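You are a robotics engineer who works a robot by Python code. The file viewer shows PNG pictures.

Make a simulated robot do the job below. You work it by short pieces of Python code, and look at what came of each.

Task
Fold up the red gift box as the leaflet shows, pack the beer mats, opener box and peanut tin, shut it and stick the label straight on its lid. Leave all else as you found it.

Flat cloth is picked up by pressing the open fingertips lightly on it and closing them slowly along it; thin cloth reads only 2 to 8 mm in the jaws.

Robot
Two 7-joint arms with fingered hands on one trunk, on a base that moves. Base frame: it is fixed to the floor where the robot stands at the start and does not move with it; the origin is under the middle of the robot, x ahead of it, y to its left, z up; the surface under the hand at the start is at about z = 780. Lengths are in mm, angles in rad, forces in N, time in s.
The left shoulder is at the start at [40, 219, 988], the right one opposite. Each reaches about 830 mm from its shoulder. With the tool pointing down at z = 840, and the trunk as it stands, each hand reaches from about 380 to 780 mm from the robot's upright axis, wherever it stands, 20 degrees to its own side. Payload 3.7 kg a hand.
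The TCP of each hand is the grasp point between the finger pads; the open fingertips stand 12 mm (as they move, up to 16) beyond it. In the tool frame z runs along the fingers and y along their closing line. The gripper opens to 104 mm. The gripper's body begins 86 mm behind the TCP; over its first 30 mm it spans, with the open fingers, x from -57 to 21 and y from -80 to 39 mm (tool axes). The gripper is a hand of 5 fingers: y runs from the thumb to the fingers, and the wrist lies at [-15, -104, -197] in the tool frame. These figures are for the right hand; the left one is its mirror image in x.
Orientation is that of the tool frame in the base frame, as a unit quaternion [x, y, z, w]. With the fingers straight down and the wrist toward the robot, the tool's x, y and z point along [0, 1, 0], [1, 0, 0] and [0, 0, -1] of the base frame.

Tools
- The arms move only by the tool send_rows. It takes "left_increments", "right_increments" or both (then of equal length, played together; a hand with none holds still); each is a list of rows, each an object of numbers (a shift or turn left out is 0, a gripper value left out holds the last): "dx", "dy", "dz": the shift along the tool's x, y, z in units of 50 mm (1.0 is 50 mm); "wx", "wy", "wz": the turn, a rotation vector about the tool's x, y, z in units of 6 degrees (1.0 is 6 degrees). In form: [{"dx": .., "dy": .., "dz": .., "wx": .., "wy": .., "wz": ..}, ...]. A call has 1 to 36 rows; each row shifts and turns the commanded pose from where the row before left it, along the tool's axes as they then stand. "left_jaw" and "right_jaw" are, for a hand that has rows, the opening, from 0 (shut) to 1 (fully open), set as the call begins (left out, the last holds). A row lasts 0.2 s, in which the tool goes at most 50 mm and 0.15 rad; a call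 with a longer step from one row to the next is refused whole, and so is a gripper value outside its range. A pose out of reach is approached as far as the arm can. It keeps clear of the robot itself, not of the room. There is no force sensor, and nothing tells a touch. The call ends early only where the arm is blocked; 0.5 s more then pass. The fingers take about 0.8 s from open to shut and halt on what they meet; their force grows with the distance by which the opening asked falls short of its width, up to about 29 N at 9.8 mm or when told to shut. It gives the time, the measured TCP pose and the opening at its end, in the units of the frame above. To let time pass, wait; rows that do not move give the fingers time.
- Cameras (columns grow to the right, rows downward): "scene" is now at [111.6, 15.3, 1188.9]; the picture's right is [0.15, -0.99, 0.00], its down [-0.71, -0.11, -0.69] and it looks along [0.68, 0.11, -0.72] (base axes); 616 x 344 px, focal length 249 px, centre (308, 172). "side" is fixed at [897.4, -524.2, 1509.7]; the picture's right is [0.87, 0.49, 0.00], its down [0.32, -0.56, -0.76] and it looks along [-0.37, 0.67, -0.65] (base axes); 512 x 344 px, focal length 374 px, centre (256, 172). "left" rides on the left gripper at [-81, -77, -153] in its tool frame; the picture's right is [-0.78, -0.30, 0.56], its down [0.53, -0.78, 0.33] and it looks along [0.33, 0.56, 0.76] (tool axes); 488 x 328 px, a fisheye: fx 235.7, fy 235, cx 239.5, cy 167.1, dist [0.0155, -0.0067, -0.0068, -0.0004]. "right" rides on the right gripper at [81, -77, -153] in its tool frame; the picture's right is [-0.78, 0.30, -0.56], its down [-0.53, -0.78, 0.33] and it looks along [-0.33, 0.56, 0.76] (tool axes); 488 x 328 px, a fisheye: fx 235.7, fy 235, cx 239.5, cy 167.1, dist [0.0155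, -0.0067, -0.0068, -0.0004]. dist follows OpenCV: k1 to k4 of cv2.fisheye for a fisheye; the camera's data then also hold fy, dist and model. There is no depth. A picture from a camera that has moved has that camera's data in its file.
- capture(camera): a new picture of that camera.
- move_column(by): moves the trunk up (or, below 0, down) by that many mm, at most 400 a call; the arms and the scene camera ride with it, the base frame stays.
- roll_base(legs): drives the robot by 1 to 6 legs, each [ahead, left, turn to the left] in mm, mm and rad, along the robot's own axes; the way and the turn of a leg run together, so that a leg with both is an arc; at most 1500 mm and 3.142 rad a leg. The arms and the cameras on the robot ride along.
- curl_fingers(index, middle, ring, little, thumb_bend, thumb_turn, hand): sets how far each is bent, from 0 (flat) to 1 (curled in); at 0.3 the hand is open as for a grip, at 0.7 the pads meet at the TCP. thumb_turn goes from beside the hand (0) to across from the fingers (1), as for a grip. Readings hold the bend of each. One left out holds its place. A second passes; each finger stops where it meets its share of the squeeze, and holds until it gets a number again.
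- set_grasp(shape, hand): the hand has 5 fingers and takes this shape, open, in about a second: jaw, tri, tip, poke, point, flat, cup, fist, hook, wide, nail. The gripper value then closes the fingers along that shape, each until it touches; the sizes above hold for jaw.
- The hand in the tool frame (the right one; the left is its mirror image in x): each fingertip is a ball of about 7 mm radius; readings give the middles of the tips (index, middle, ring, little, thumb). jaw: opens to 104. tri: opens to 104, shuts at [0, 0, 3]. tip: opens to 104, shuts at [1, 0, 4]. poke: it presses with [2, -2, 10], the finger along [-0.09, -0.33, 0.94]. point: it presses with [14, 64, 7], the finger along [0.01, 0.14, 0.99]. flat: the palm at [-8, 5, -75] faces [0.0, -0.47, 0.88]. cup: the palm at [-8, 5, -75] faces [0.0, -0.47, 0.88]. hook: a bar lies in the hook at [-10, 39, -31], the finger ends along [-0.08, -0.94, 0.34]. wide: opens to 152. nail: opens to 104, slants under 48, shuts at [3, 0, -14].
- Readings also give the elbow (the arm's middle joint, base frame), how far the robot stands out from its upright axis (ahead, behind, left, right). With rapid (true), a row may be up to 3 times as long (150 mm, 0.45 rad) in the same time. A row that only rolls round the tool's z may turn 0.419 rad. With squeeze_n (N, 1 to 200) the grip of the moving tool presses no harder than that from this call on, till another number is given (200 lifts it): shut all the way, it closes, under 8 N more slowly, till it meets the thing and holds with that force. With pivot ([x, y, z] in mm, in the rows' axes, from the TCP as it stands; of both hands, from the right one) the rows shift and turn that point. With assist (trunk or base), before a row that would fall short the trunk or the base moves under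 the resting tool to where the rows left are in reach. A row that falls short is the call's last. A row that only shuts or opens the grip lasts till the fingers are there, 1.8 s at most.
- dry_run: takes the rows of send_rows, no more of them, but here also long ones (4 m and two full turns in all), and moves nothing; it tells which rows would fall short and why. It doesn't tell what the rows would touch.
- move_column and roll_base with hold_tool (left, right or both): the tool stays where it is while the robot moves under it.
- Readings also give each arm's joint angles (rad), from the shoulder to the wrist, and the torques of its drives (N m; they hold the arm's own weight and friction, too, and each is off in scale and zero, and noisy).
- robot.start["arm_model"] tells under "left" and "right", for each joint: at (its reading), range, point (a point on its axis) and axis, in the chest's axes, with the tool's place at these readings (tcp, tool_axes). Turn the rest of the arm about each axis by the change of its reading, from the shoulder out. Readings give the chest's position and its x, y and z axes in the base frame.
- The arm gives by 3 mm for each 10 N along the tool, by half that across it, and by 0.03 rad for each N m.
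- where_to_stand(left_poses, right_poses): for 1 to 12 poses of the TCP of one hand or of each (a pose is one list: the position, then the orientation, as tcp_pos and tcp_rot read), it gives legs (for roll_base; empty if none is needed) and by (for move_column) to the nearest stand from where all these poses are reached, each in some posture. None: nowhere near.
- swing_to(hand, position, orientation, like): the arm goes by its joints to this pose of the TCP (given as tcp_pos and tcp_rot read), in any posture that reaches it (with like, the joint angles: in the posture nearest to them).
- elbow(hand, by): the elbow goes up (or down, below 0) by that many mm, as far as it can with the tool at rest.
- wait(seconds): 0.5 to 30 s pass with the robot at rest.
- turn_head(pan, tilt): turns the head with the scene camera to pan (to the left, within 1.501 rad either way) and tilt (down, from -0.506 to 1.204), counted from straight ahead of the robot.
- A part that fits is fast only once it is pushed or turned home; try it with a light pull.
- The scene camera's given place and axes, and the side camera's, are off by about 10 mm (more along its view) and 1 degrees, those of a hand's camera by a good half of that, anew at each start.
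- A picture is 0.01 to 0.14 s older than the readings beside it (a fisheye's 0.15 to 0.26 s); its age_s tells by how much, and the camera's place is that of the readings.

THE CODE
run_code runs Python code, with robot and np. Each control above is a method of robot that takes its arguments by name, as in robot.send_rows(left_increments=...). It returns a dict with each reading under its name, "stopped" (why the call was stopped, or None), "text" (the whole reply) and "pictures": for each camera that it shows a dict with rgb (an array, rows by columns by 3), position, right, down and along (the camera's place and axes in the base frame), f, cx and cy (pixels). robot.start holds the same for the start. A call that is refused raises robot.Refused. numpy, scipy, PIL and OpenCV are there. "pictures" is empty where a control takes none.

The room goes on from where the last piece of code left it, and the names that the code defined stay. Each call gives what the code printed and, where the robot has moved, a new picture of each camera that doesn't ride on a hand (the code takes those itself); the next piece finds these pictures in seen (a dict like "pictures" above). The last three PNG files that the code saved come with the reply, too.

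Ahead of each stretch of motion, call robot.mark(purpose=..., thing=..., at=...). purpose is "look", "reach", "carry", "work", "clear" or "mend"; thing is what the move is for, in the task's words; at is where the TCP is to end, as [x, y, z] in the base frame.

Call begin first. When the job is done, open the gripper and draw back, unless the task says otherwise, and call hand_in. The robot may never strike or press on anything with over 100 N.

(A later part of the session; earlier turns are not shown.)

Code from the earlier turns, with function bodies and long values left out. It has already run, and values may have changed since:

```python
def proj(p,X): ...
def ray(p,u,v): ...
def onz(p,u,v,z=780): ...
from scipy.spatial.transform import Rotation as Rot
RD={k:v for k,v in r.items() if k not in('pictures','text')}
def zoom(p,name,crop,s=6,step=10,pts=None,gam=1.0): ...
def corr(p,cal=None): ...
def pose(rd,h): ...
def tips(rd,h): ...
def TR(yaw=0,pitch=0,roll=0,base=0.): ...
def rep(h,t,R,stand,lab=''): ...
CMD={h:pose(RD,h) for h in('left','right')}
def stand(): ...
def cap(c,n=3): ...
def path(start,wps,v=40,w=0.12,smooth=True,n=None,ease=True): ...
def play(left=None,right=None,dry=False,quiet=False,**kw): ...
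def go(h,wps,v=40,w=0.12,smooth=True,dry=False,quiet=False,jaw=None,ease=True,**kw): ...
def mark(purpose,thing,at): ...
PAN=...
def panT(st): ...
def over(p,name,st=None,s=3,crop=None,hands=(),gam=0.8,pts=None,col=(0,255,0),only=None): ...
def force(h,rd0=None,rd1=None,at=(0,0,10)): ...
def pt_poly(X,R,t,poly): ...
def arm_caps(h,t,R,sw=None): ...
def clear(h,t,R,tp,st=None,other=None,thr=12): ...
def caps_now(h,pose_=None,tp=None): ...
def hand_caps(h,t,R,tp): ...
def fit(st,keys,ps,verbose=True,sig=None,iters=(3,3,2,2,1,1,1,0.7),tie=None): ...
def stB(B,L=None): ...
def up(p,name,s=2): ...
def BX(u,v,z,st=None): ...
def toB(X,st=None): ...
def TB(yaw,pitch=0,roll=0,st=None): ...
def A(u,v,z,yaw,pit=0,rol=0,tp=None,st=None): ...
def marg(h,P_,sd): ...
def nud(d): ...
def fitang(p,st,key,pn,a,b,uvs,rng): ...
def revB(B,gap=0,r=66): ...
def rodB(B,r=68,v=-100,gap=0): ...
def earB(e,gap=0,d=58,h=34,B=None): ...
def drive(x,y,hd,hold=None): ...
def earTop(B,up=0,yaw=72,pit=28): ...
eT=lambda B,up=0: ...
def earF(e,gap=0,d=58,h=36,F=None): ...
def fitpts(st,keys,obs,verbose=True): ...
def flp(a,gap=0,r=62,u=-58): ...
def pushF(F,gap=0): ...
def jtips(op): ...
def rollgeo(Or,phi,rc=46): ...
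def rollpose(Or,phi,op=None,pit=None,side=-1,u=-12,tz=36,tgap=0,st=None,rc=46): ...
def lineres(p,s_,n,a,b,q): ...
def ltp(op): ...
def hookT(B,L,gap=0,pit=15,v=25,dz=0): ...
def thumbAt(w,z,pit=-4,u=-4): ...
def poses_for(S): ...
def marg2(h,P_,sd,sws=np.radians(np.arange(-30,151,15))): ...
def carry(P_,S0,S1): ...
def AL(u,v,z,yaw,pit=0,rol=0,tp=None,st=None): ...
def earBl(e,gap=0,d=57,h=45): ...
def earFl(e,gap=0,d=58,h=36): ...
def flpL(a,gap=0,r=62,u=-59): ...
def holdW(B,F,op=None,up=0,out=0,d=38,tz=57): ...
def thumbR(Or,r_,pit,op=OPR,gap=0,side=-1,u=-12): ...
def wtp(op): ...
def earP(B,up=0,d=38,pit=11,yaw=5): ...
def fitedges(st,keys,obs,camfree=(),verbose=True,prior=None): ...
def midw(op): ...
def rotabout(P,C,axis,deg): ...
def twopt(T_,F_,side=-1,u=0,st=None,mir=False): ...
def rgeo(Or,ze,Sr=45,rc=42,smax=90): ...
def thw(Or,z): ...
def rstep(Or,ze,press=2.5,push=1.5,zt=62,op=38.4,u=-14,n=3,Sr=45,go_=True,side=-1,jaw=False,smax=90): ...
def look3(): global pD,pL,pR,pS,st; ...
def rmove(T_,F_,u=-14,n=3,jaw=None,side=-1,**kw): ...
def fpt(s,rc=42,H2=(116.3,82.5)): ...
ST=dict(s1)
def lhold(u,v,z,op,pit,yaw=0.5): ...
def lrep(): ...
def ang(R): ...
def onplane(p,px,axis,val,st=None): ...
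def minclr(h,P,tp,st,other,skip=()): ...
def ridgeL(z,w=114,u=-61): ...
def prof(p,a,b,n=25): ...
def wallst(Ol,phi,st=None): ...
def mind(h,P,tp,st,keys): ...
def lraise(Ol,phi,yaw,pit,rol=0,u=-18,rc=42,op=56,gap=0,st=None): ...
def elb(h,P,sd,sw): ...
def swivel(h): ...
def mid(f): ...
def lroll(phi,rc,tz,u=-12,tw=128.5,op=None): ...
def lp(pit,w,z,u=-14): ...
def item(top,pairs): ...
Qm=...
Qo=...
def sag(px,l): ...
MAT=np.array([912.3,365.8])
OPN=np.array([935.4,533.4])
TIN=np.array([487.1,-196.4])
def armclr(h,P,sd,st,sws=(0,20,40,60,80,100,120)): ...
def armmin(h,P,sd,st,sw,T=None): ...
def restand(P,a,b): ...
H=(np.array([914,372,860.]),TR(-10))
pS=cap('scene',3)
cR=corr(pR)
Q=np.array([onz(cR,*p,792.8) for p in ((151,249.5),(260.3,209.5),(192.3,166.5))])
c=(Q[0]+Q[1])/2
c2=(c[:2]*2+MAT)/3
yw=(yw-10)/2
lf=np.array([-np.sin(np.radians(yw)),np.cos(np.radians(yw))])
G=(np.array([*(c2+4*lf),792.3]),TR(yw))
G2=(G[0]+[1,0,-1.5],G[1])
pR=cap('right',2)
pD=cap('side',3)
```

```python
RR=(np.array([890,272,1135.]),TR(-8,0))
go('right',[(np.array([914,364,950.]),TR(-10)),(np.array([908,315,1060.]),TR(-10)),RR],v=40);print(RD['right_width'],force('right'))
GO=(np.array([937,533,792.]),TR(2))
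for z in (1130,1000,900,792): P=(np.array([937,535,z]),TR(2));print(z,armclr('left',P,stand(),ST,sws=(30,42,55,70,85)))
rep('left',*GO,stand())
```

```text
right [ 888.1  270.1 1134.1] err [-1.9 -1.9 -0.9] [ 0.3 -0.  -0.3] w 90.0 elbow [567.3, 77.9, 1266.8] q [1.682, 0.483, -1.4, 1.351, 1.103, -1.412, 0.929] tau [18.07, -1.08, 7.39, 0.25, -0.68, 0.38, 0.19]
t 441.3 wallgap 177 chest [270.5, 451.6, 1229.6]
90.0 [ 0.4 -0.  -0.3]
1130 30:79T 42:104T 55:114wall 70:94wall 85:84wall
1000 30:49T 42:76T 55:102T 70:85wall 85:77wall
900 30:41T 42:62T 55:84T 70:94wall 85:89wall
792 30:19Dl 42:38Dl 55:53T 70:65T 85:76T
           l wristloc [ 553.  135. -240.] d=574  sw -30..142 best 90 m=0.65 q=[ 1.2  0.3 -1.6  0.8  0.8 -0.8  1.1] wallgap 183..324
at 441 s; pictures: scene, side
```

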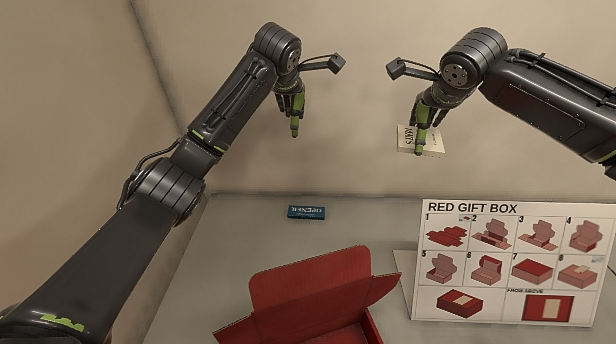

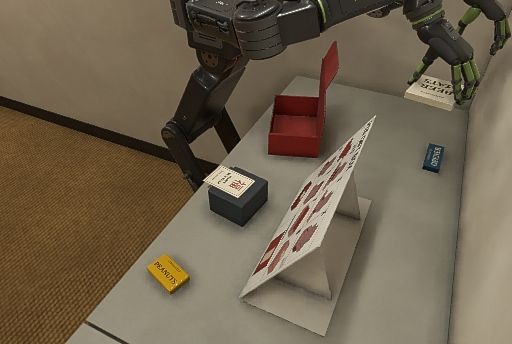

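```python
mark('reach','opener box',GO[0])
go('left',[(np.array([938,532,865.]),TR(2))],v=42);print(swivel('left'))
pL=cap('left',1);pL=cap('left',3);zoom(pL,'a.png',(150,90,390,328),4,10,gam=0.8);print(proj(corr(pL),Qo).round(1))
print(clear('left',*GO,ltp(72),ST,None,thr=60))
```

```text
left [938.  532.5 863.4] err [ 0.   0.5 -1.6] [ 0.   0.  -0.2] w 72.7 elbow [584.9, 702.6, 1047.3] q [0.916, 0.223, -0.812, 1.068, 0.328, -1.166, 0.712] tau [16.1, 0.13, 3.23, 4.36, -0.54, 0.44, -0.01]
t 443.9 wallgap 184 chest [269.8, 451.5, 1226.0]
45
[[234.7 272.5]
 [345.9 216.2]
 [322.2 176.1]
 [222.1 233.7]]
f1/table:0 f0/table:1 ft/table:1 f2/table:4 f3/table:21 p1/bwall:27 p2/bwall:28
at 444 s; pictures: scene, side, a.png
```

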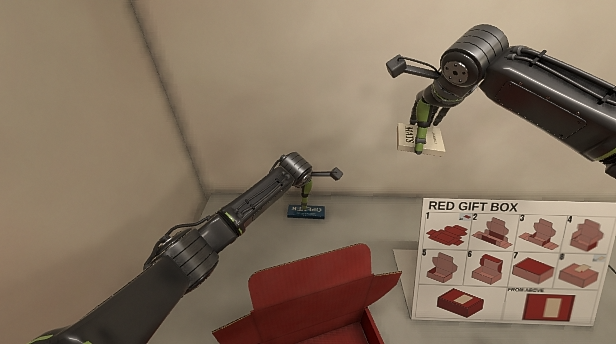

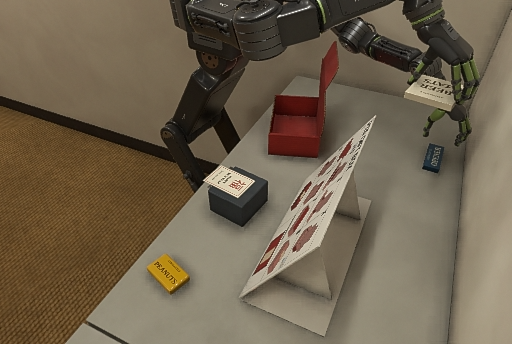

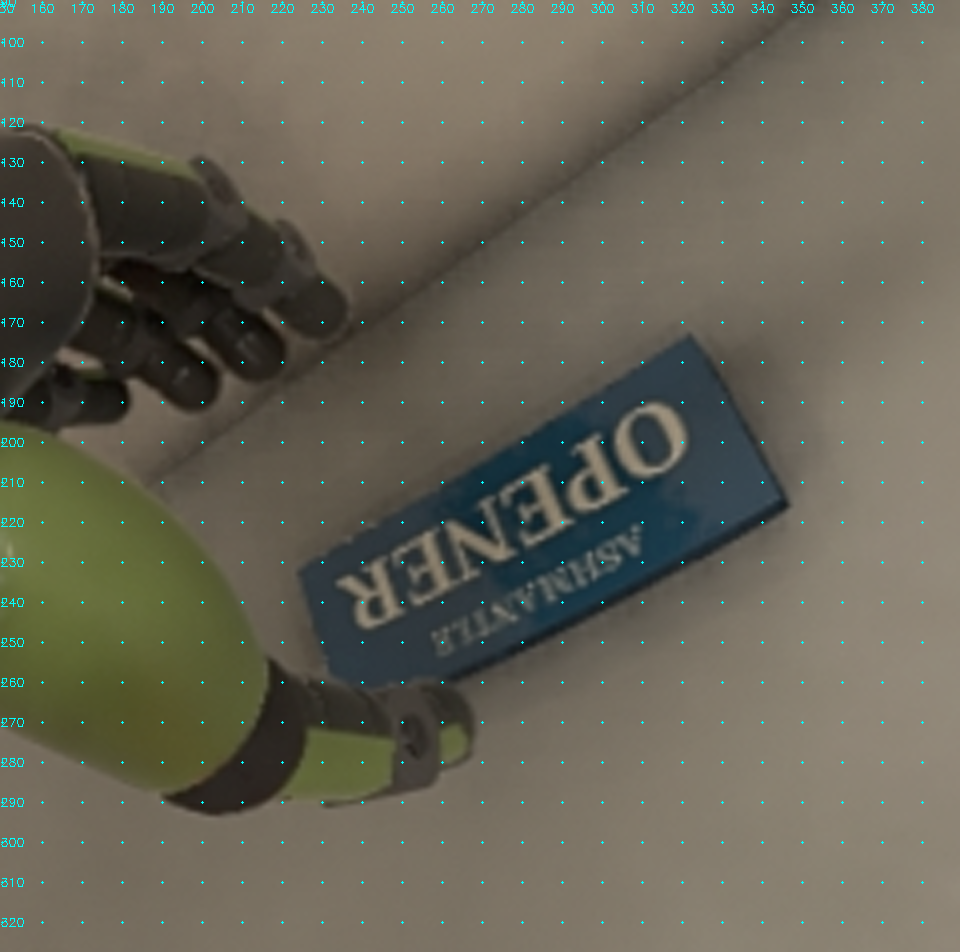

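```python
cL=corr(pL);Q=np.array([onz(cL,*p,794) for p in ((346,213),(322.3,172.5),(223.5,232))]);print(Q.round(1),np.linalg.norm(Q[1]-Q[0]),np.linalg.norm(Q[2]-Q[1]))
c=(Q[0]+Q[2])/2;yw=np.degrees(np.arctan2(*(Q[2]-Q[1])[1::-1]))-90;print(c,yw)
c2=(c[:2]*2+OPN)/3;yw=(yw+1.7)/2
GO=(np.array([c2[0]+1,c2[1]-3,792.3]),TR(yw));OFFO=3
go('left',[(GO[0]+[0,0,22],GO[1]),GO],v=25);print(force('left'),tips(RD,'left').round(1),swivel('left'))
if force('left')[2]<6:
    play(left=[GO],left_jaw=25/104,squeeze_n=14,quiet=True);print(RD['left_width'],force('left'),tips(RD,'left').round(1))
    mark('carry','opener box',BX(4,-62,14))
    go('left',[(GO[0]+[0,0,35],GO[1])],v=14,quiet=True);print(RD['left_width'],force('left'),RD['left_fingertips'])
pL=cap('left',2);zoom(pL,'a.png',(150,90,390,328),4,10,gam=0.8)
pD=cap('side',3);zoom(pD,'b.png',(380,90,480,195),8,0,gam=0.8)
```

```text
[[917.3 467.3 794. ]
 [963.  469.7 794. ]
 [958.  595.3 794. ]] 45.76288432830972 125.74787711151309
[937.6857997 531.2870111 794.       ] 2.2663834504420777
left [938.4 528.5 792.2] err [ 0.5 -0.5 -0.1] [ 0.   0.  -0.2] w 72.7 elbow [572.9, 679.8, 1034.4] q [0.871, 0.148, -0.829, 0.85, 0.271, -0.96, 0.721] tau [15.73, -0.17, 2.37, 4.8, -0.62, 0.54, 0.0]
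t 445.1 wallgap 206 chest [269.7, 451.3, 1226.0]
[-0.2 -0.2  0. ] [[981.7 522.6 787.6]
 [980.5 540.7 787.7]
 [980.6 557.2 791.8]
 [981.  572.  805.4]
 [894.  527.1 789.3]] 45
39.5 [-0.1  0.2  0. ] [[964.6 523.2 789. ]
 [964.  541.5 789.5]
 [961.7 558.1 792.3]
 [958.2 571.7 805.5]
 [907.8 526.2 789.9]]
37.5 [ 0.4 -0.4 -1. ] [[-6.4, 26.3, 3.9], [11.0, 25.1, 3.5], [28.6, 24.5, 0.6], [42.2, 20.8, -12.1], [-1.7, -30.4, 3.0]]
at 448 s; pictures: scene, side, a.png, b.png
```

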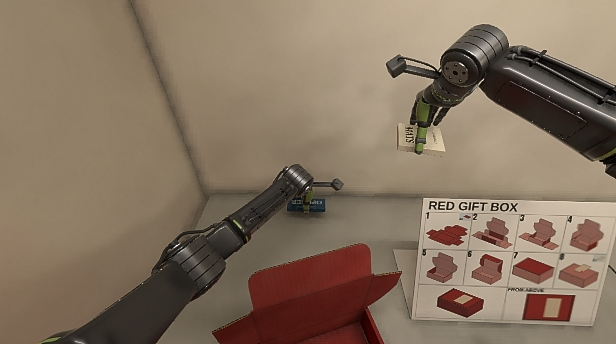

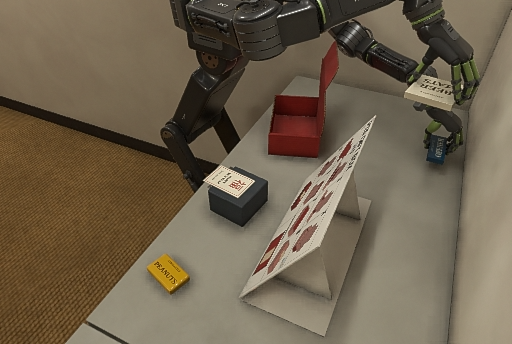

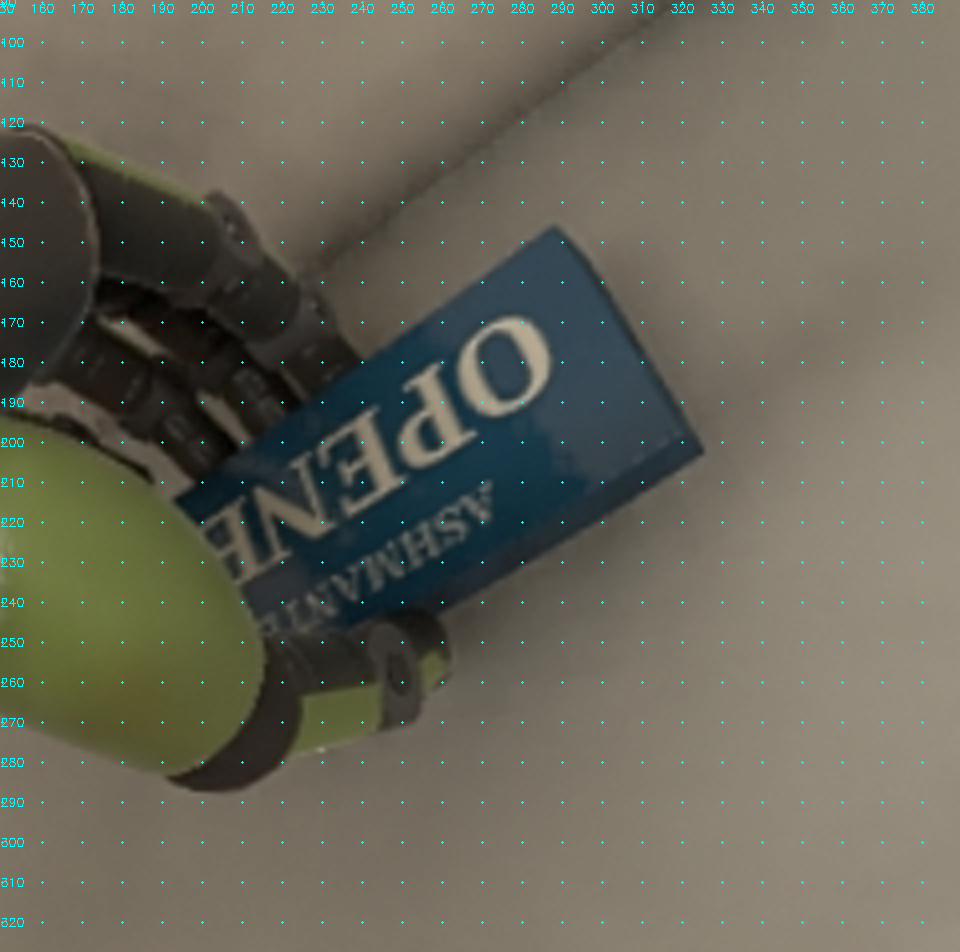

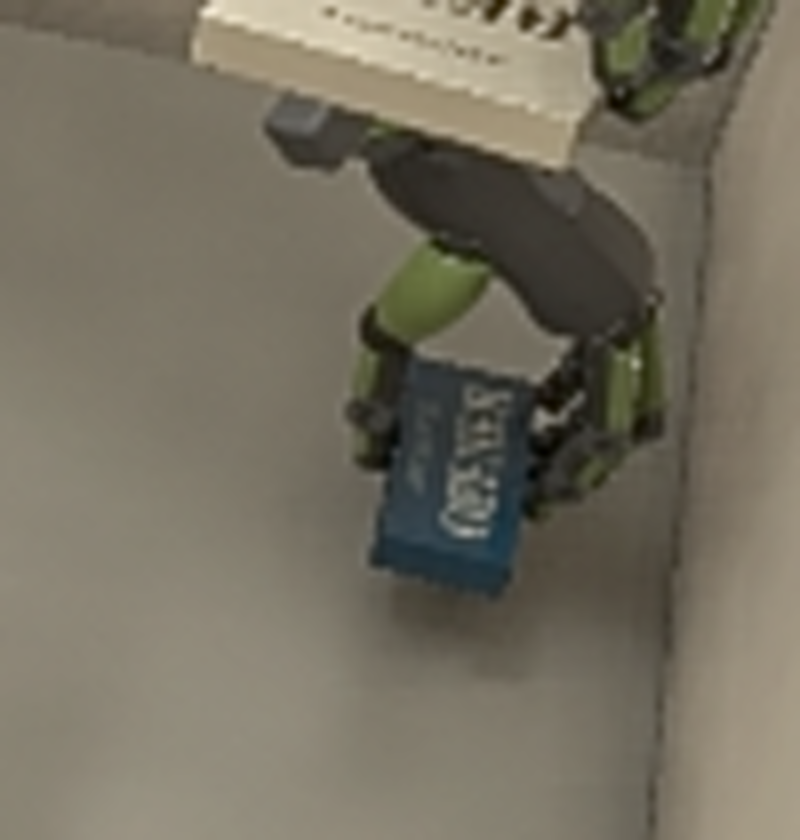

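```python
go('left',[(np.array([936,540,980.]),TR(2)),(np.array([925,560,1135.]),TR(2))],v=40);print(swivel('left'),RD['left_width'])
assert RD['left_elbow'][2]>1150 and RD['left_width']>30
mark('carry','beer mats',BX(4,28,14))
r=drive(22,247,22.6);print(r.get('stopped'))
pS=cap('scene',4);pD=cap('side',4)
S1=fit(dict(ST),['x','y','th','L','T'],[pS,pD])
pR=cap('right',3);pL=cap('left',3)
over(pR,'a.png',S1,s=2,gam=0.7,only=['bot','F','B','Sr','Sl']);over(pL,'b.png',S1,s=2,gam=0.7,only=['bot','F','B','Sr','Sl'])
print(toB(CMD['right'][0]),toB(CMD['left'][0]),ang(CMD['right'][1]),ang(CMD['left'][1]))
```

```text
left [ 925.3  558.2 1134.3] err [ 0.3 -1.8 -0.7] [ 0.   0.  -0.2] w 37.2 elbow [631.3, 722.1, 1161.5] q [1.311, 0.279, -0.663, 1.283, 0.532, -1.724, 0.592] tau [17.34, 0.33, 3.4, 3.18, -0.52, 0.67, -0.04]
t 449.9 wallgap 167 chest [269.9, 451.6, 1226.3]
42 37.2
left [ 551.1  643.  1133.2] err [0. 0. 0.] [0. 0. 0.] w 36.6 elbow [216.4, 652.8, 1157.2] q [1.311, 0.279, -0.663, 1.283, 0.532, -1.723, 0.593] tau [17.46, 0.4, 3.32, 3.35, -0.62, 0.69, -0.05]
right [ 650.6  369.7 1135.9] err [0. 0. 0.] [0. 0. 0.] w 89.5 elbow [452.3, 53.6, 1263.7] q [1.688, 0.482, -1.398, 1.346, 1.107, -1.415, 0.925] tau [17.57, -1.18, 7.28, -0.15, -0.54, 0.62, 0.13]
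t 452.6 wallgap 211 chest [20.1, 247.9, 1225.1]
[16.3, 246.2, 0.396] (20.1, 247.9, np.float64(0.3984836378427825), 1225.1)
None
{'x': 502.5, 'y': 446.6, 'th': 22.2, 'L': -0.8, 'T': -15.7}
[ 107.7 -129.8  353.6] [120.8 160.8 352.3] [-3.5 -0.   0.4] [6.3 0.  0. ]
at 453 s; pictures: scene, side, a.png, b.png
```

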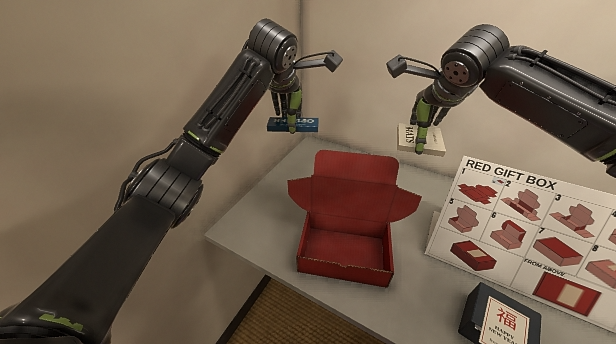

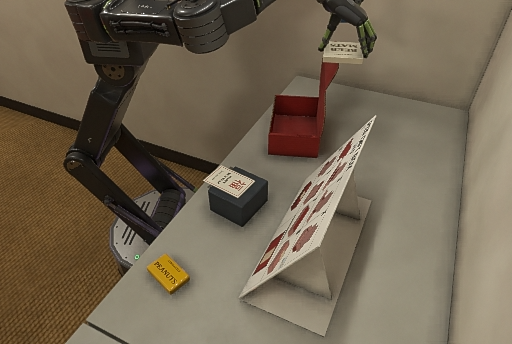

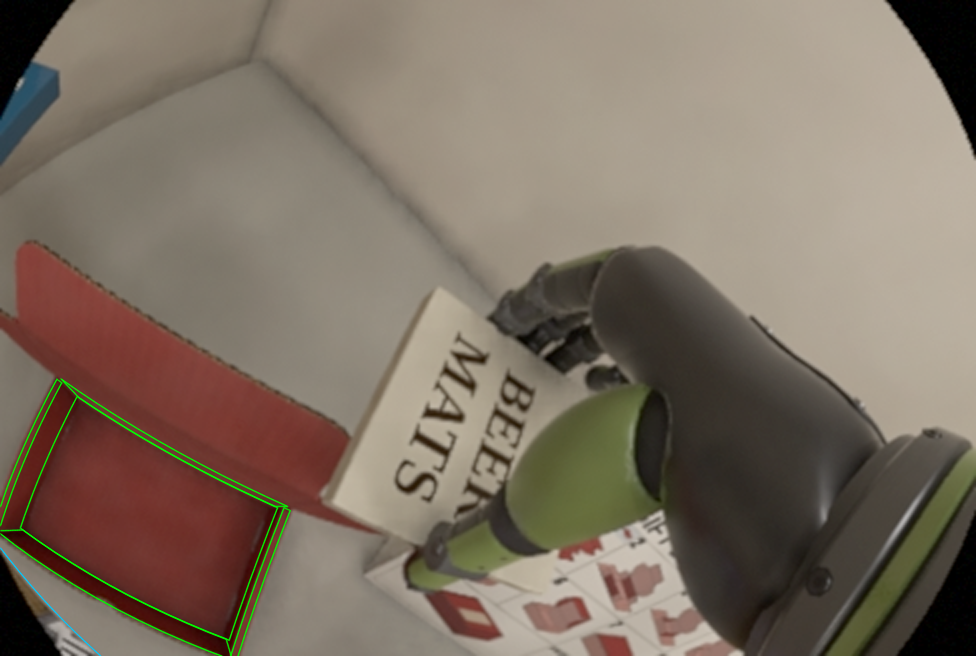

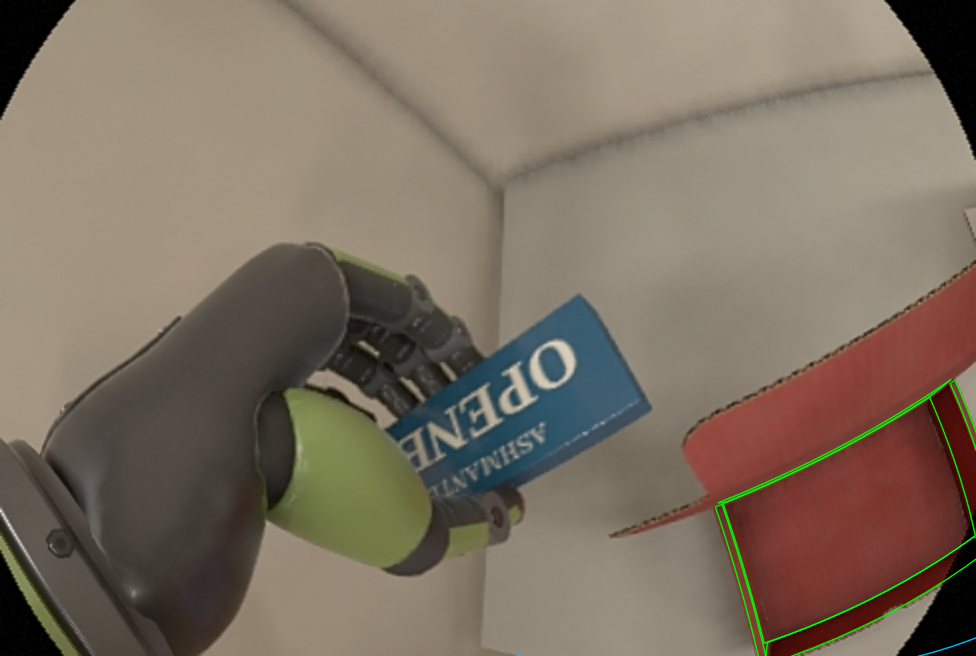

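```python
pR=cap('right',4);pL=cap('left',4)
zoom(pR,'a.png',(140,120,310,320),5,10,gam=0.8);zoom(pL,'b.png',(170,125,340,275),6,10,gam=0.8)
def intool(p,h,px,zt):
    t,R=pose(p['rd'],h);c=corr(p);o=R.T@(np.array(c['position'])-t);d=R.T@ray(c,*px);return (o+d*(zt-o[2])/d[2]).round(1)
for px in ((166.5,249.5),(218.7,143),(272.5,296.5)): print(intool(pR,'right',px,-1))
```

```text
[ 41.9 -46.8  -1. ]
[40.1 47.6 -1. ]
[-53.5 -48.8  -1. ]
at 453 s; pictures: a.png, b.png
```

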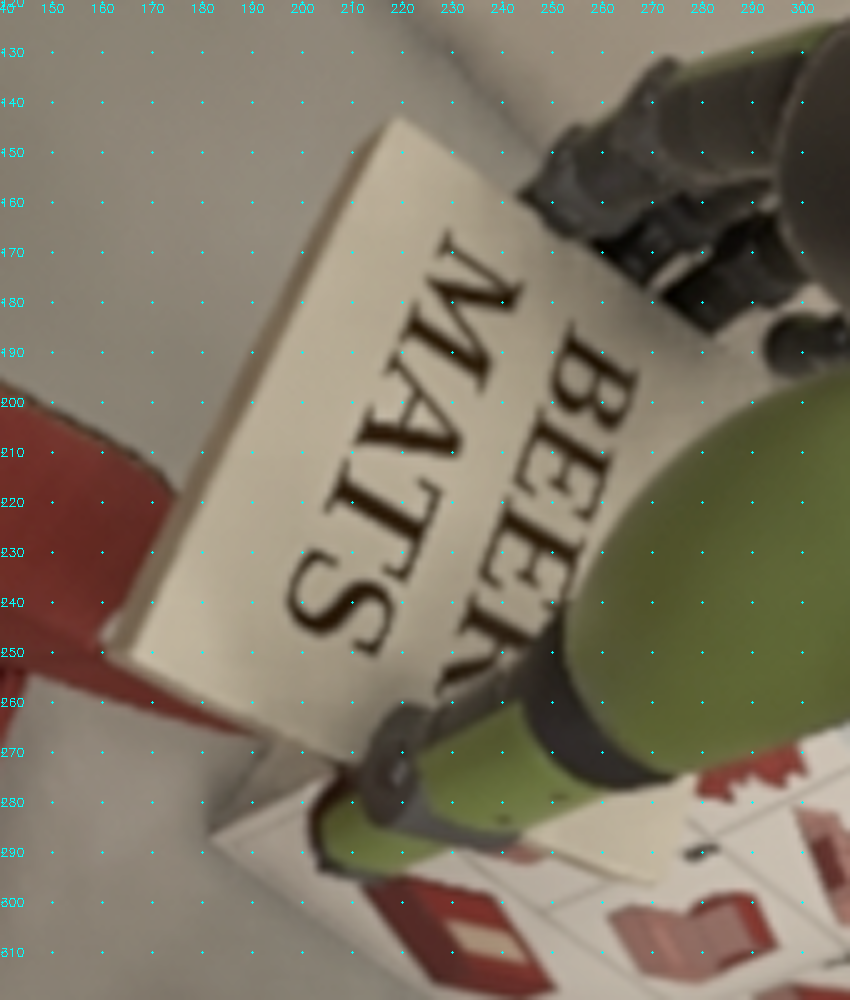

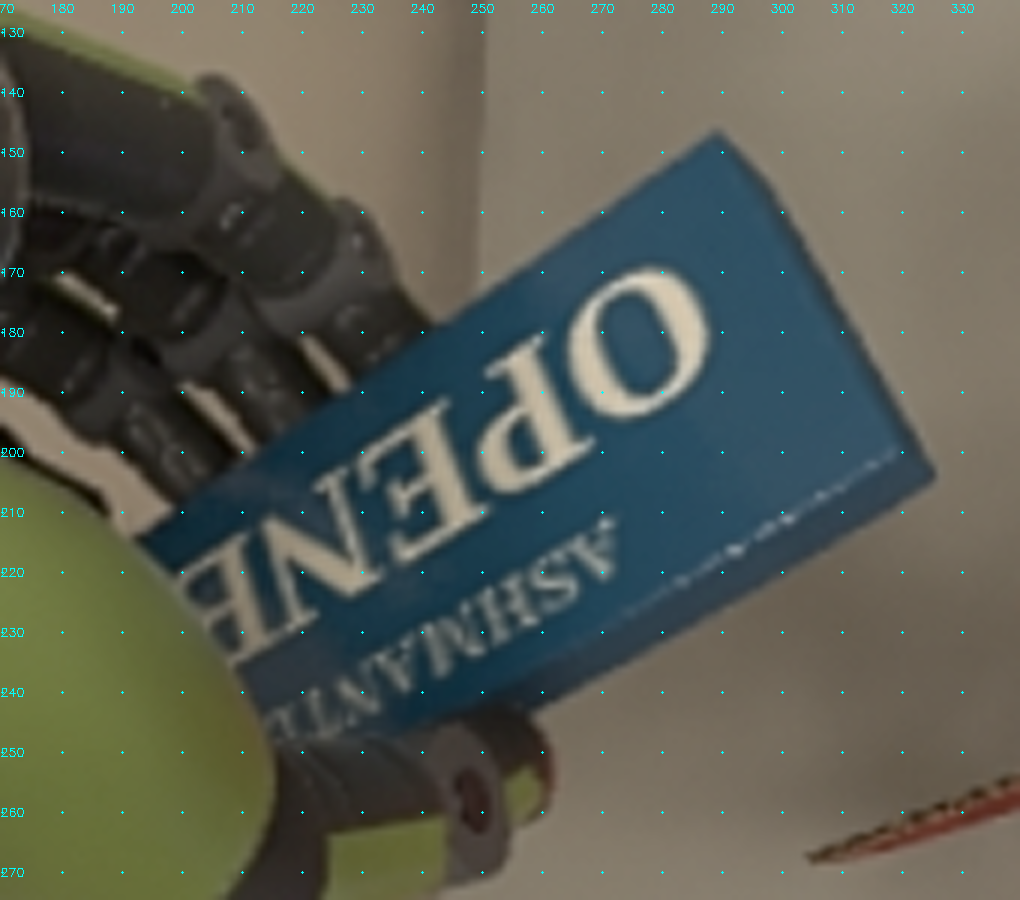

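```python
ST.update(x=502.5,y=446.7,th=22.4);ub=BX(1,0,0)-BX(0,0,0);vb=BX(0,1,0)-BX(0,0,0)
for px in ((289.3,146),(320,198.5),(193,214)): print(intool(pL,'left',px,-3))
def objclr(P,corners,st):
    T=panT(st);C=np.array(corners,float);X=np.concatenate([np.linspace(C[i],C[(i+1)%len(C)],8) for i in range(len(C))]);X=P[0]+X@P[1].T
    d={k:pt_poly(X,*T[k],PAN[k][3]).min()-1.5 for k in PAN if k!='bot'};k=min(d,key=d.get);return f'obj/{k}:{d[k]:.0f}'
CM=[(41,-50,12),(41,46,12),(-54,46,12),(-54,-50,12)]
oth=caps_now('left',pose(RD,'left'));tpr=np.array(RD['right_fingertips'])
GM_=(BX(-2.5,31,12.5),TB(90));HM=(BX(-8,28,105),TB(90))
PR=path(CMD['right'],[(BX(10,-105,335),TB(35)),(BX(-20,-35,240),TB(72)),HM],v=40,w=0.125)
for i,P in enumerate(PR+[GM_]): print(i,toB(P[0]).round(),clear('right',*P,tpr,ST,oth,thr=25),objclr(P,CM,ST))
rep('right',*GM_,stand());play(right=PR+path(HM,[GM_],n=3),dry=True)
```

```text
[-58.4  23.2  -3. ]
[-59.7 -21.2  -3. ]
[38.6 19.9 -3. ]
0 [  97. -129.  353.]  obj/T:50
1 [  76. -126.  352.]  obj/T:48
2 [  57. -122.  349.]  obj/T:46
3 [  40. -116.  346.]  obj/T:48
4 [  25. -111.  341.]  obj/T:49
5 [  12. -106.  336.]  obj/T:48
6 [  1. -99. 328.]  obj/T:42
7 [ -8. -88. 314.]  obj/T:40
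8 [-14. -73. 297.]  obj/T:39
9 [-18. -58. 276.]  obj/T:36
10 [-20. -43. 253.]  obj/T:31
11 [-20. -27. 225.]  obj/L:30
12 [-18. -10. 191.]  obj/L:31
13 [-15.   6. 157.]  obj/L:31
14 [-11.  21. 122.]  obj/L:30
15 [ -8.  28. 105.]  obj/L:29
16 [-2. 31. 12.] f0/bot:0 f1/bot:1 ft/bot:1 f0/table:2 f1/table:2 ft/table:3 f2/bot:5 obj/B:24
           r wristloc [ 534.  -77. -234.] d=566  sw -22..128 best 82 m=0.58 q=[ 1.1  0.2 -1.5  0.9  1.8 -0.9 -1.1] 
every row is in reach
right fingertips at the last pose, as now bent (base frame): [[465.0, 517.0, 789.0], [481.0, 524.0, 789.0], [496.0, 530.0, 793.0], [512.0, 532.0, 806.0], [511.0, 422.0, 791.0]]
at 453 s; pictures: scene, side
```

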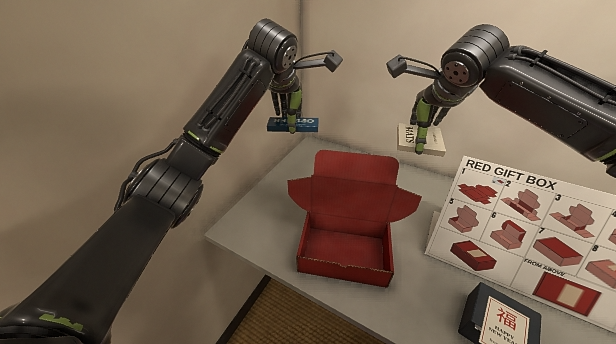

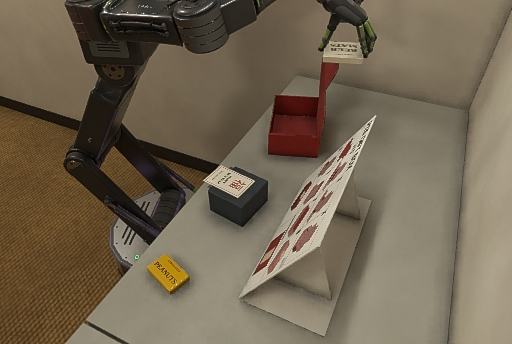

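```python
mark('carry','beer mats',GM_[0])
ps=path(CMD['right'],[(BX(10,-105,335),TB(35)),(BX(-20,-35,240),TB(72)),HM,(BX(-2.5,31,28),TB(90))],v=40,w=0.125);ps+=path(ps[-1],[GM_],n=2)
play(right=ps);print(force('right'),toB(tips(RD,'right')),RD['right_width'])
pR=cap('right',3);over(pR,'a.png',None,s=3,crop=(80,40,400,328),gam=0.6)
pS=cap('scene',3);over(pS,'b.png',None,s=6,crop=(270,170,430,310),gam=0.6)
```

```text
right [489.3 474.8 795. ] err [1.  0.3 1.2] [-0.1 -0.  -0.1] w 89.3 elbow [402.8, 134.1, 1069.0] q [1.047, 0.175, -1.361, 0.906, 1.663, -0.951, -1.073] tau [14.33, -1.55, 4.37, 2.61, 0.27, 0.35, 0.03]
t 457.1 wallgap 216 chest [16.5, 249.4, 1225.7]
[-0.2 -1.2  5.9] [[ -7.1  78.    9.3]
 [ 10.4  77.6   9.1]
 [ 26.1  77.8  14.6]
 [ 41.5  75.3  26.8]
 [ -1.3 -26.8  11.7]] 89.3
at 457 s; pictures: scene, side, a.png, b.png
```

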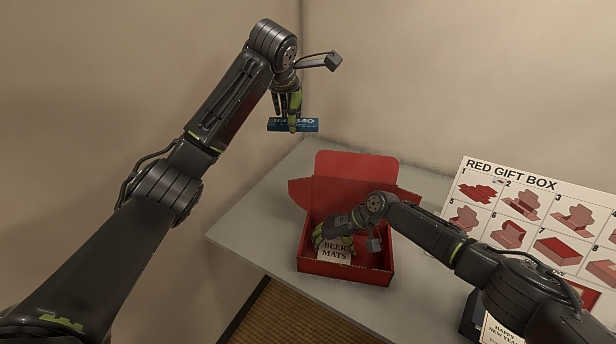

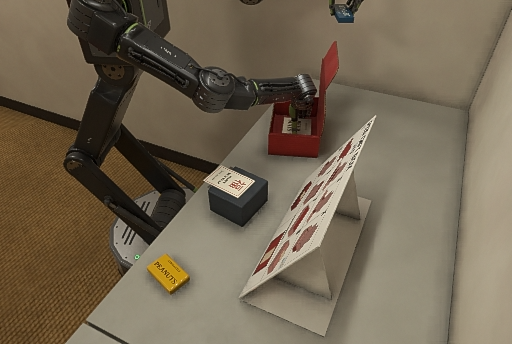

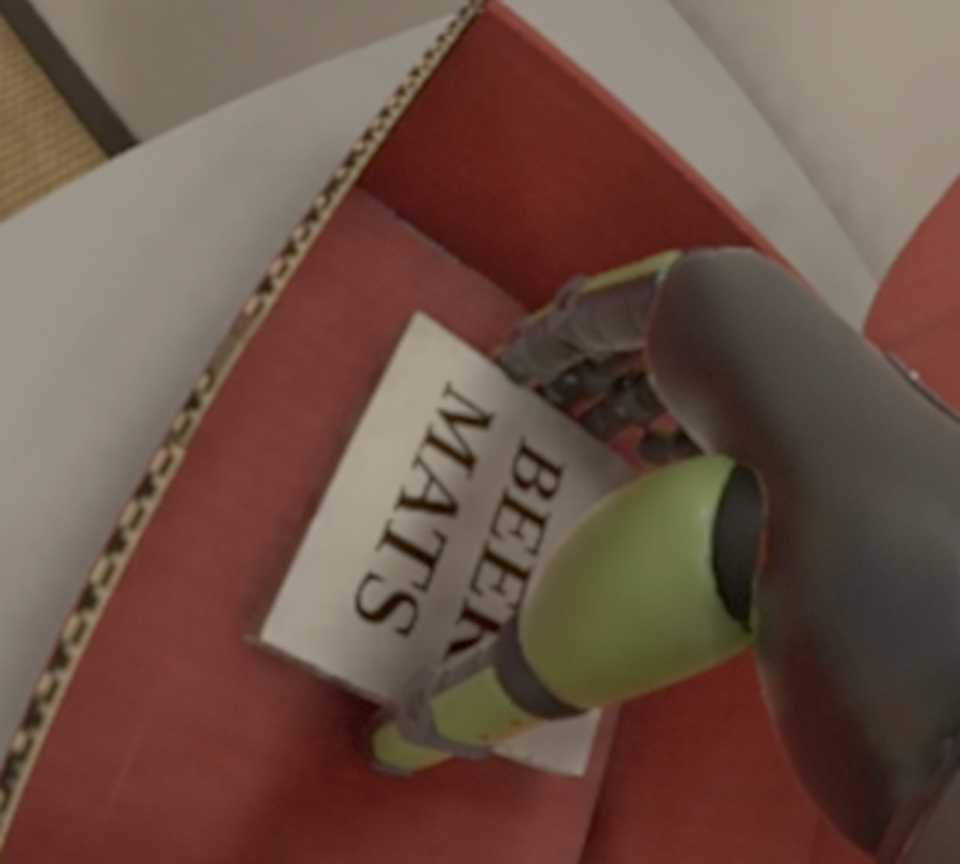

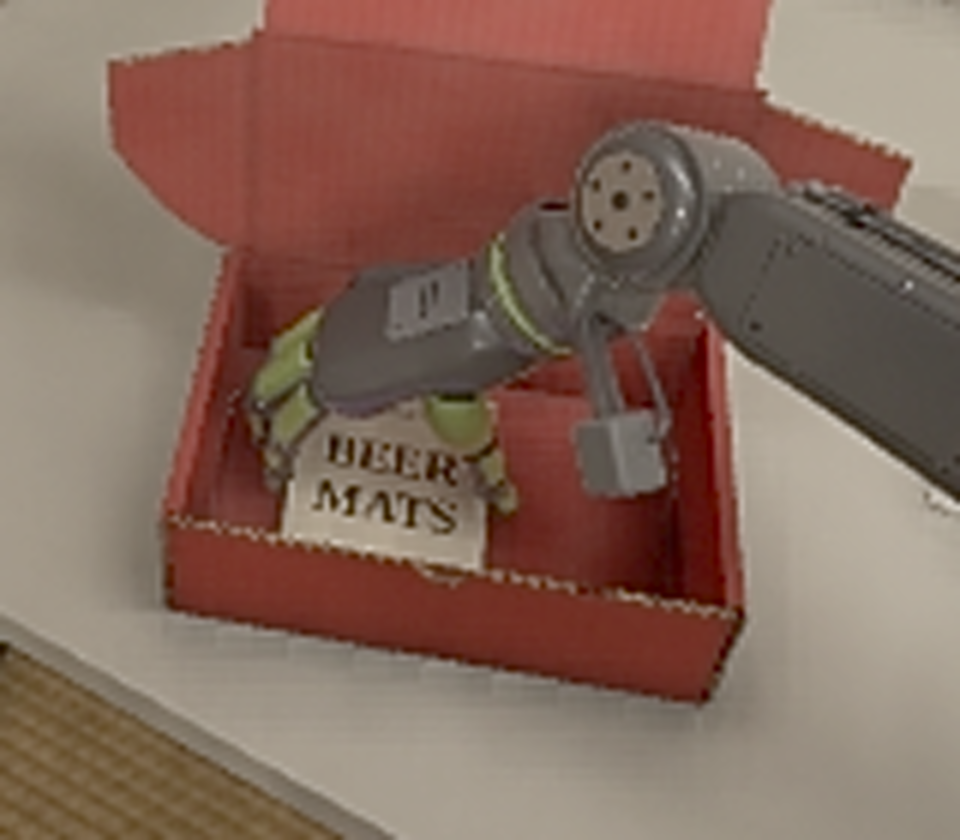

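```python
GT=(np.array([*TIN,792.5]),TR(75.5));HT=(GT[0]+[0,0,85],GT[1])
rep('right',*GT,stand());rep('right',*HT,stand());print(armclr('right',GT,stand(),ST))
CO=[(-59,23,11),(-60,-22,11),(67,-25,11),(68,20,11)]
GO_=(BX(0,-63.5,12),TB(-88.5));HO=(BX(-2,-58,110),TB(-88.5));rep('left',*GO_,stand())
n=19
up=path(CMD['right'],[(BX(-4,31,110),TB(90))],n=3,ease=False)
PR=up+path(up[-1],[(BX(-20,-60,175),TB(86)),(np.array([500,130,985.]),TR(92)),(np.array([490,-130,940.]),TR(80)),HT],n=n-3)
PL=[CMD['left']]*2+path(CMD['left'],[(BX(10,150,340),TB(-35)),(BX(-22,60,250),TB(-72)),HO],n=n-2)
tpl=np.array(RD['left_fingertips'])
for i in range(n):
    o=hand_caps('left',*PL[i],tpl)+arm_caps('left',*PL[i]);print(i,toB(PR[i][0]).round(),clear('right',*PR[i],jtips(104),ST,o,thr=25),'|',toB(PL[i][0]).round(),clear('left',*PL[i],tpl,ST,thr=25),objclr(PL[i],CO,ST))
print(clear('left',*GO_,ltp(50),ST,thr=12),objclr(GO_,CO,ST))
print(max(np.linalg.norm(PR[i+1][0]-PR[i][0]) for i in range(n-1)),max(Rot.from_matrix(PL[i][1].T@PL[i+1][1]).magnitude() for i in range(n-1)))
play(left=PL,right=PR,dry=True)
```

```text
r wristloc [ 209. -686. -236.] d=549  sw -7..128 best 82 m=0.71 q=[-0.4  1.1  0.3  1.   1.9 -1.3 -1.8] 
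           r wristloc [ 209. -686. -151.] d=518  sw 22..128 best 75 m=0.53 q=[-0.6  1.1  0.7  1.2  1.9 -1.4 -1.6] 
0:162table 20:165table 40:165table 60:165table 80:165table 100:165table 120:165table
           l wristloc [ 537.   34. -235.] d=581  sw -22..128 best 82 m=0.45 q=[ 1.1  0.  -1.6  0.8  1.9 -0.9 -1.1] wallgap 293..425
0 [-3. 31. 45.] f2/Il:15 f1/Il:16 f0/Il:16 p1/Il:17 p1/Sl:17 f2/eBl:18 f3/Il:18 | [120. 161. 352.]  obj/T:50
1 [-4. 31. 78.] f2/Il:15 f2/Sl:15 f1/Il:16 f0/Il:16 f0/Sl:16 f1/Sl:16 f2/eBl:18 | [120. 161. 352.]  obj/T:50
2 [ -4.  31. 110.] p3/L:22 palm/L:22 | [108. 164. 352.]  obj/T:51
3 [ -5.  13. 126.] palm/L:23 p3/L:23 | [ 83. 168. 352.]  obj/T:52
4 [-10. -24. 157.]  | [ 60. 169. 350.]  obj/T:59
5 [-23. -66. 176.]  | [ 40. 167. 348.]  obj/T:74
6 [ -41. -110.  186.]  | [ 24. 163. 345.]  obj/T:88
7 [ -60. -154.  193.]  | [ 13. 155. 342.]  obj/T:93
8 [ -80. -198.  198.]  | [  8. 144. 337.]  obj/T:88
9 [-100. -242.  201.]  | [  2. 130. 327.]  obj/T:75
10 [-120. -287.  202.]  | [ -4. 114. 311.]  obj/T:54
11 [-140. -331.  201.]  | [-10.  96. 291.]  obj/T:37
12 [-160. -375.  196.]  | [-16.  77. 270.]  obj/T:32
13 [-180. -419.  189.]  | [-23.  57. 246.]  obj/T:28
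14 [-200. -462.  179.]  | [-24.  31. 216.]  obj/L:28
15 [-220. -504.  166.]  | [-20.   5. 186.]  obj/L:24
16 [-238. -544.  147.]  | [-13. -20. 156.]  obj/L:18
17 [-253. -575.  112.]  | [ -6. -46. 125.] palm/L:23 p3/L:23 obj/L:12
18 [-259. -589.   94.]  | [ -2. -58. 110.] palm/L:20 p3/L:20 f3/L:25 obj/L:8
p1/Ir:-8 p0/Ir:-7 p2/Ir:-7 f1/Ir:-6 p1/eBr:-5 f0/Ir:-4 f2/Ir:-4 obj/B:7
48.56402601716427 0.12034462252183159
every row is in reach
left fingertips at the last pose, as now bent (base frame): [[528.0, 367.0, 888.0], [543.0, 374.0, 888.0], [558.0, 381.0, 892.0], [570.0, 391.0, 904.0], [510.0, 420.0, 889.0]]
right fingertips at the last pose, as now bent (base frame): [[492.0, -148.0, 873.0], [509.0, -153.0, 873.0], [525.0, -157.0, 877.0], [539.0, -164.0, 890.0], [472.0, -252.0, 875.0]]
at 457 s; pictures: scene, side
```

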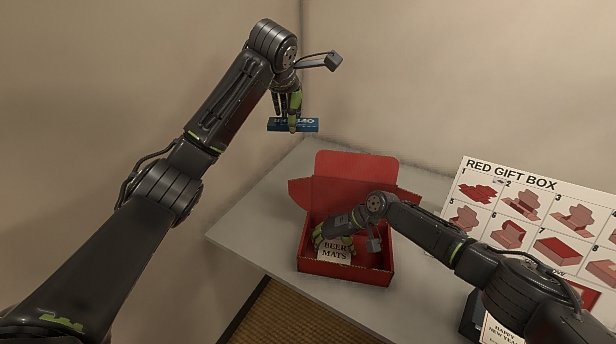

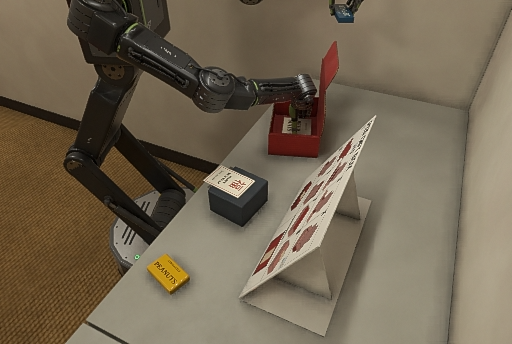

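```python
G2=(BX(-2.5,43,13),TB(90));mark('carry','beer mats',G2[0])
play(right=[(BX(-2.5,36,15.5),TB(90)),(BX(-2.5,43,15),TB(90)),G2],quiet=True);print(force('right'),toB(tips(RD,'right'))[[1,4]])
mark('clear','beer mats',BX(-4,40,110))
play(right=[G2],right_jaw=101/152,quiet=True);print(force('right'),RD['right_width'],toB(tips(RD,'right'))[[1,4]])
up=path(CMD['right'],[(BX(-3,43,35),TB(90)),(BX(-4,36,110),TB(90))],n=4)
play(right=up,quiet=True)
GO_=(BX(0,-53,12),TB(-88.5));HO=(BX(-3,-48,112),TB(-88.5));n=18
PR=path(up[-1],[(BX(-20,-60,175),TB(86)),(np.array([500,130,985.]),TR(92)),(np.array([490,-130,940.]),TR(80)),HT],n=n)
PL=path(CMD['left'],[(BX(10,150,340),TB(-35)),(BX(-22,60,250),TB(-72)),HO],n=n)
print([clear('right',*PR[i],jtips(104),ST,hand_caps('left',*PL[i],tpl)+arm_caps('left',*PL[i]),thr=20) for i in range(n)])
mark('carry','opener box',GO_[0])
play(left=PL,right=PR,right_jaw=84/152)
pS=cap('scene',3);pD=cap('side',3);S1=fit(dict(ST),['x','y','th'],[pS,pD])
pL=cap('left',3);over(pL,'a.png',ST,s=3,crop=(100,0,460,328),gam=0.6,only=['bot','Sr','Sl','F'])
pR=cap('right',3);zoom(pR,'b.png',(100,110,330,328),4,10,gam=0.8)
```

```text
[ 0.9 -1.1  2.7] [[ 10.4  89.9   9.8]
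 [ -1.  -14.8  12.4]]
[ 0.7 -0.6  2.7] 96.1 [[  9.7  92.3  10. ]
 [ -0.7 -17.6  12.7]]
['', '', '', '', '', '', '', '', '', '', '', '', '', '', '', '', '', '']
left [519.4 400.2 893.8] err [ 1.8 -1.4  0.1] [-0.   0.1 -0.1] w 37.3 elbow [206.5, 572.8, 1043.6] q [0.93, 0.061, -0.791, 1.115, 1.148, -1.368, -0.873] tau [15.45, -1.38, 3.48, 5.31, 0.5, 0.45, 0.02]
right [ 487.4 -196.7  877.7] err [ 0.3 -0.3  0.2] [-0.2 -0.1 -0.2] w 83.4 elbow [237.6, -239.9, 1240.6] q [0.932, 1.735, -1.621, 1.286, 2.672, -1.035, -1.909] tau [3.34, 10.42, 6.04, -1.23, 0.77, -0.33, 0.15]
t 465.4 wallgap 291 chest [18.8, 244.4, 1221.4]
{'x': 498.7, 'y': 456.5, 'th': 22.7}
at 465 s; pictures: scene, side, a.png, b.png
```

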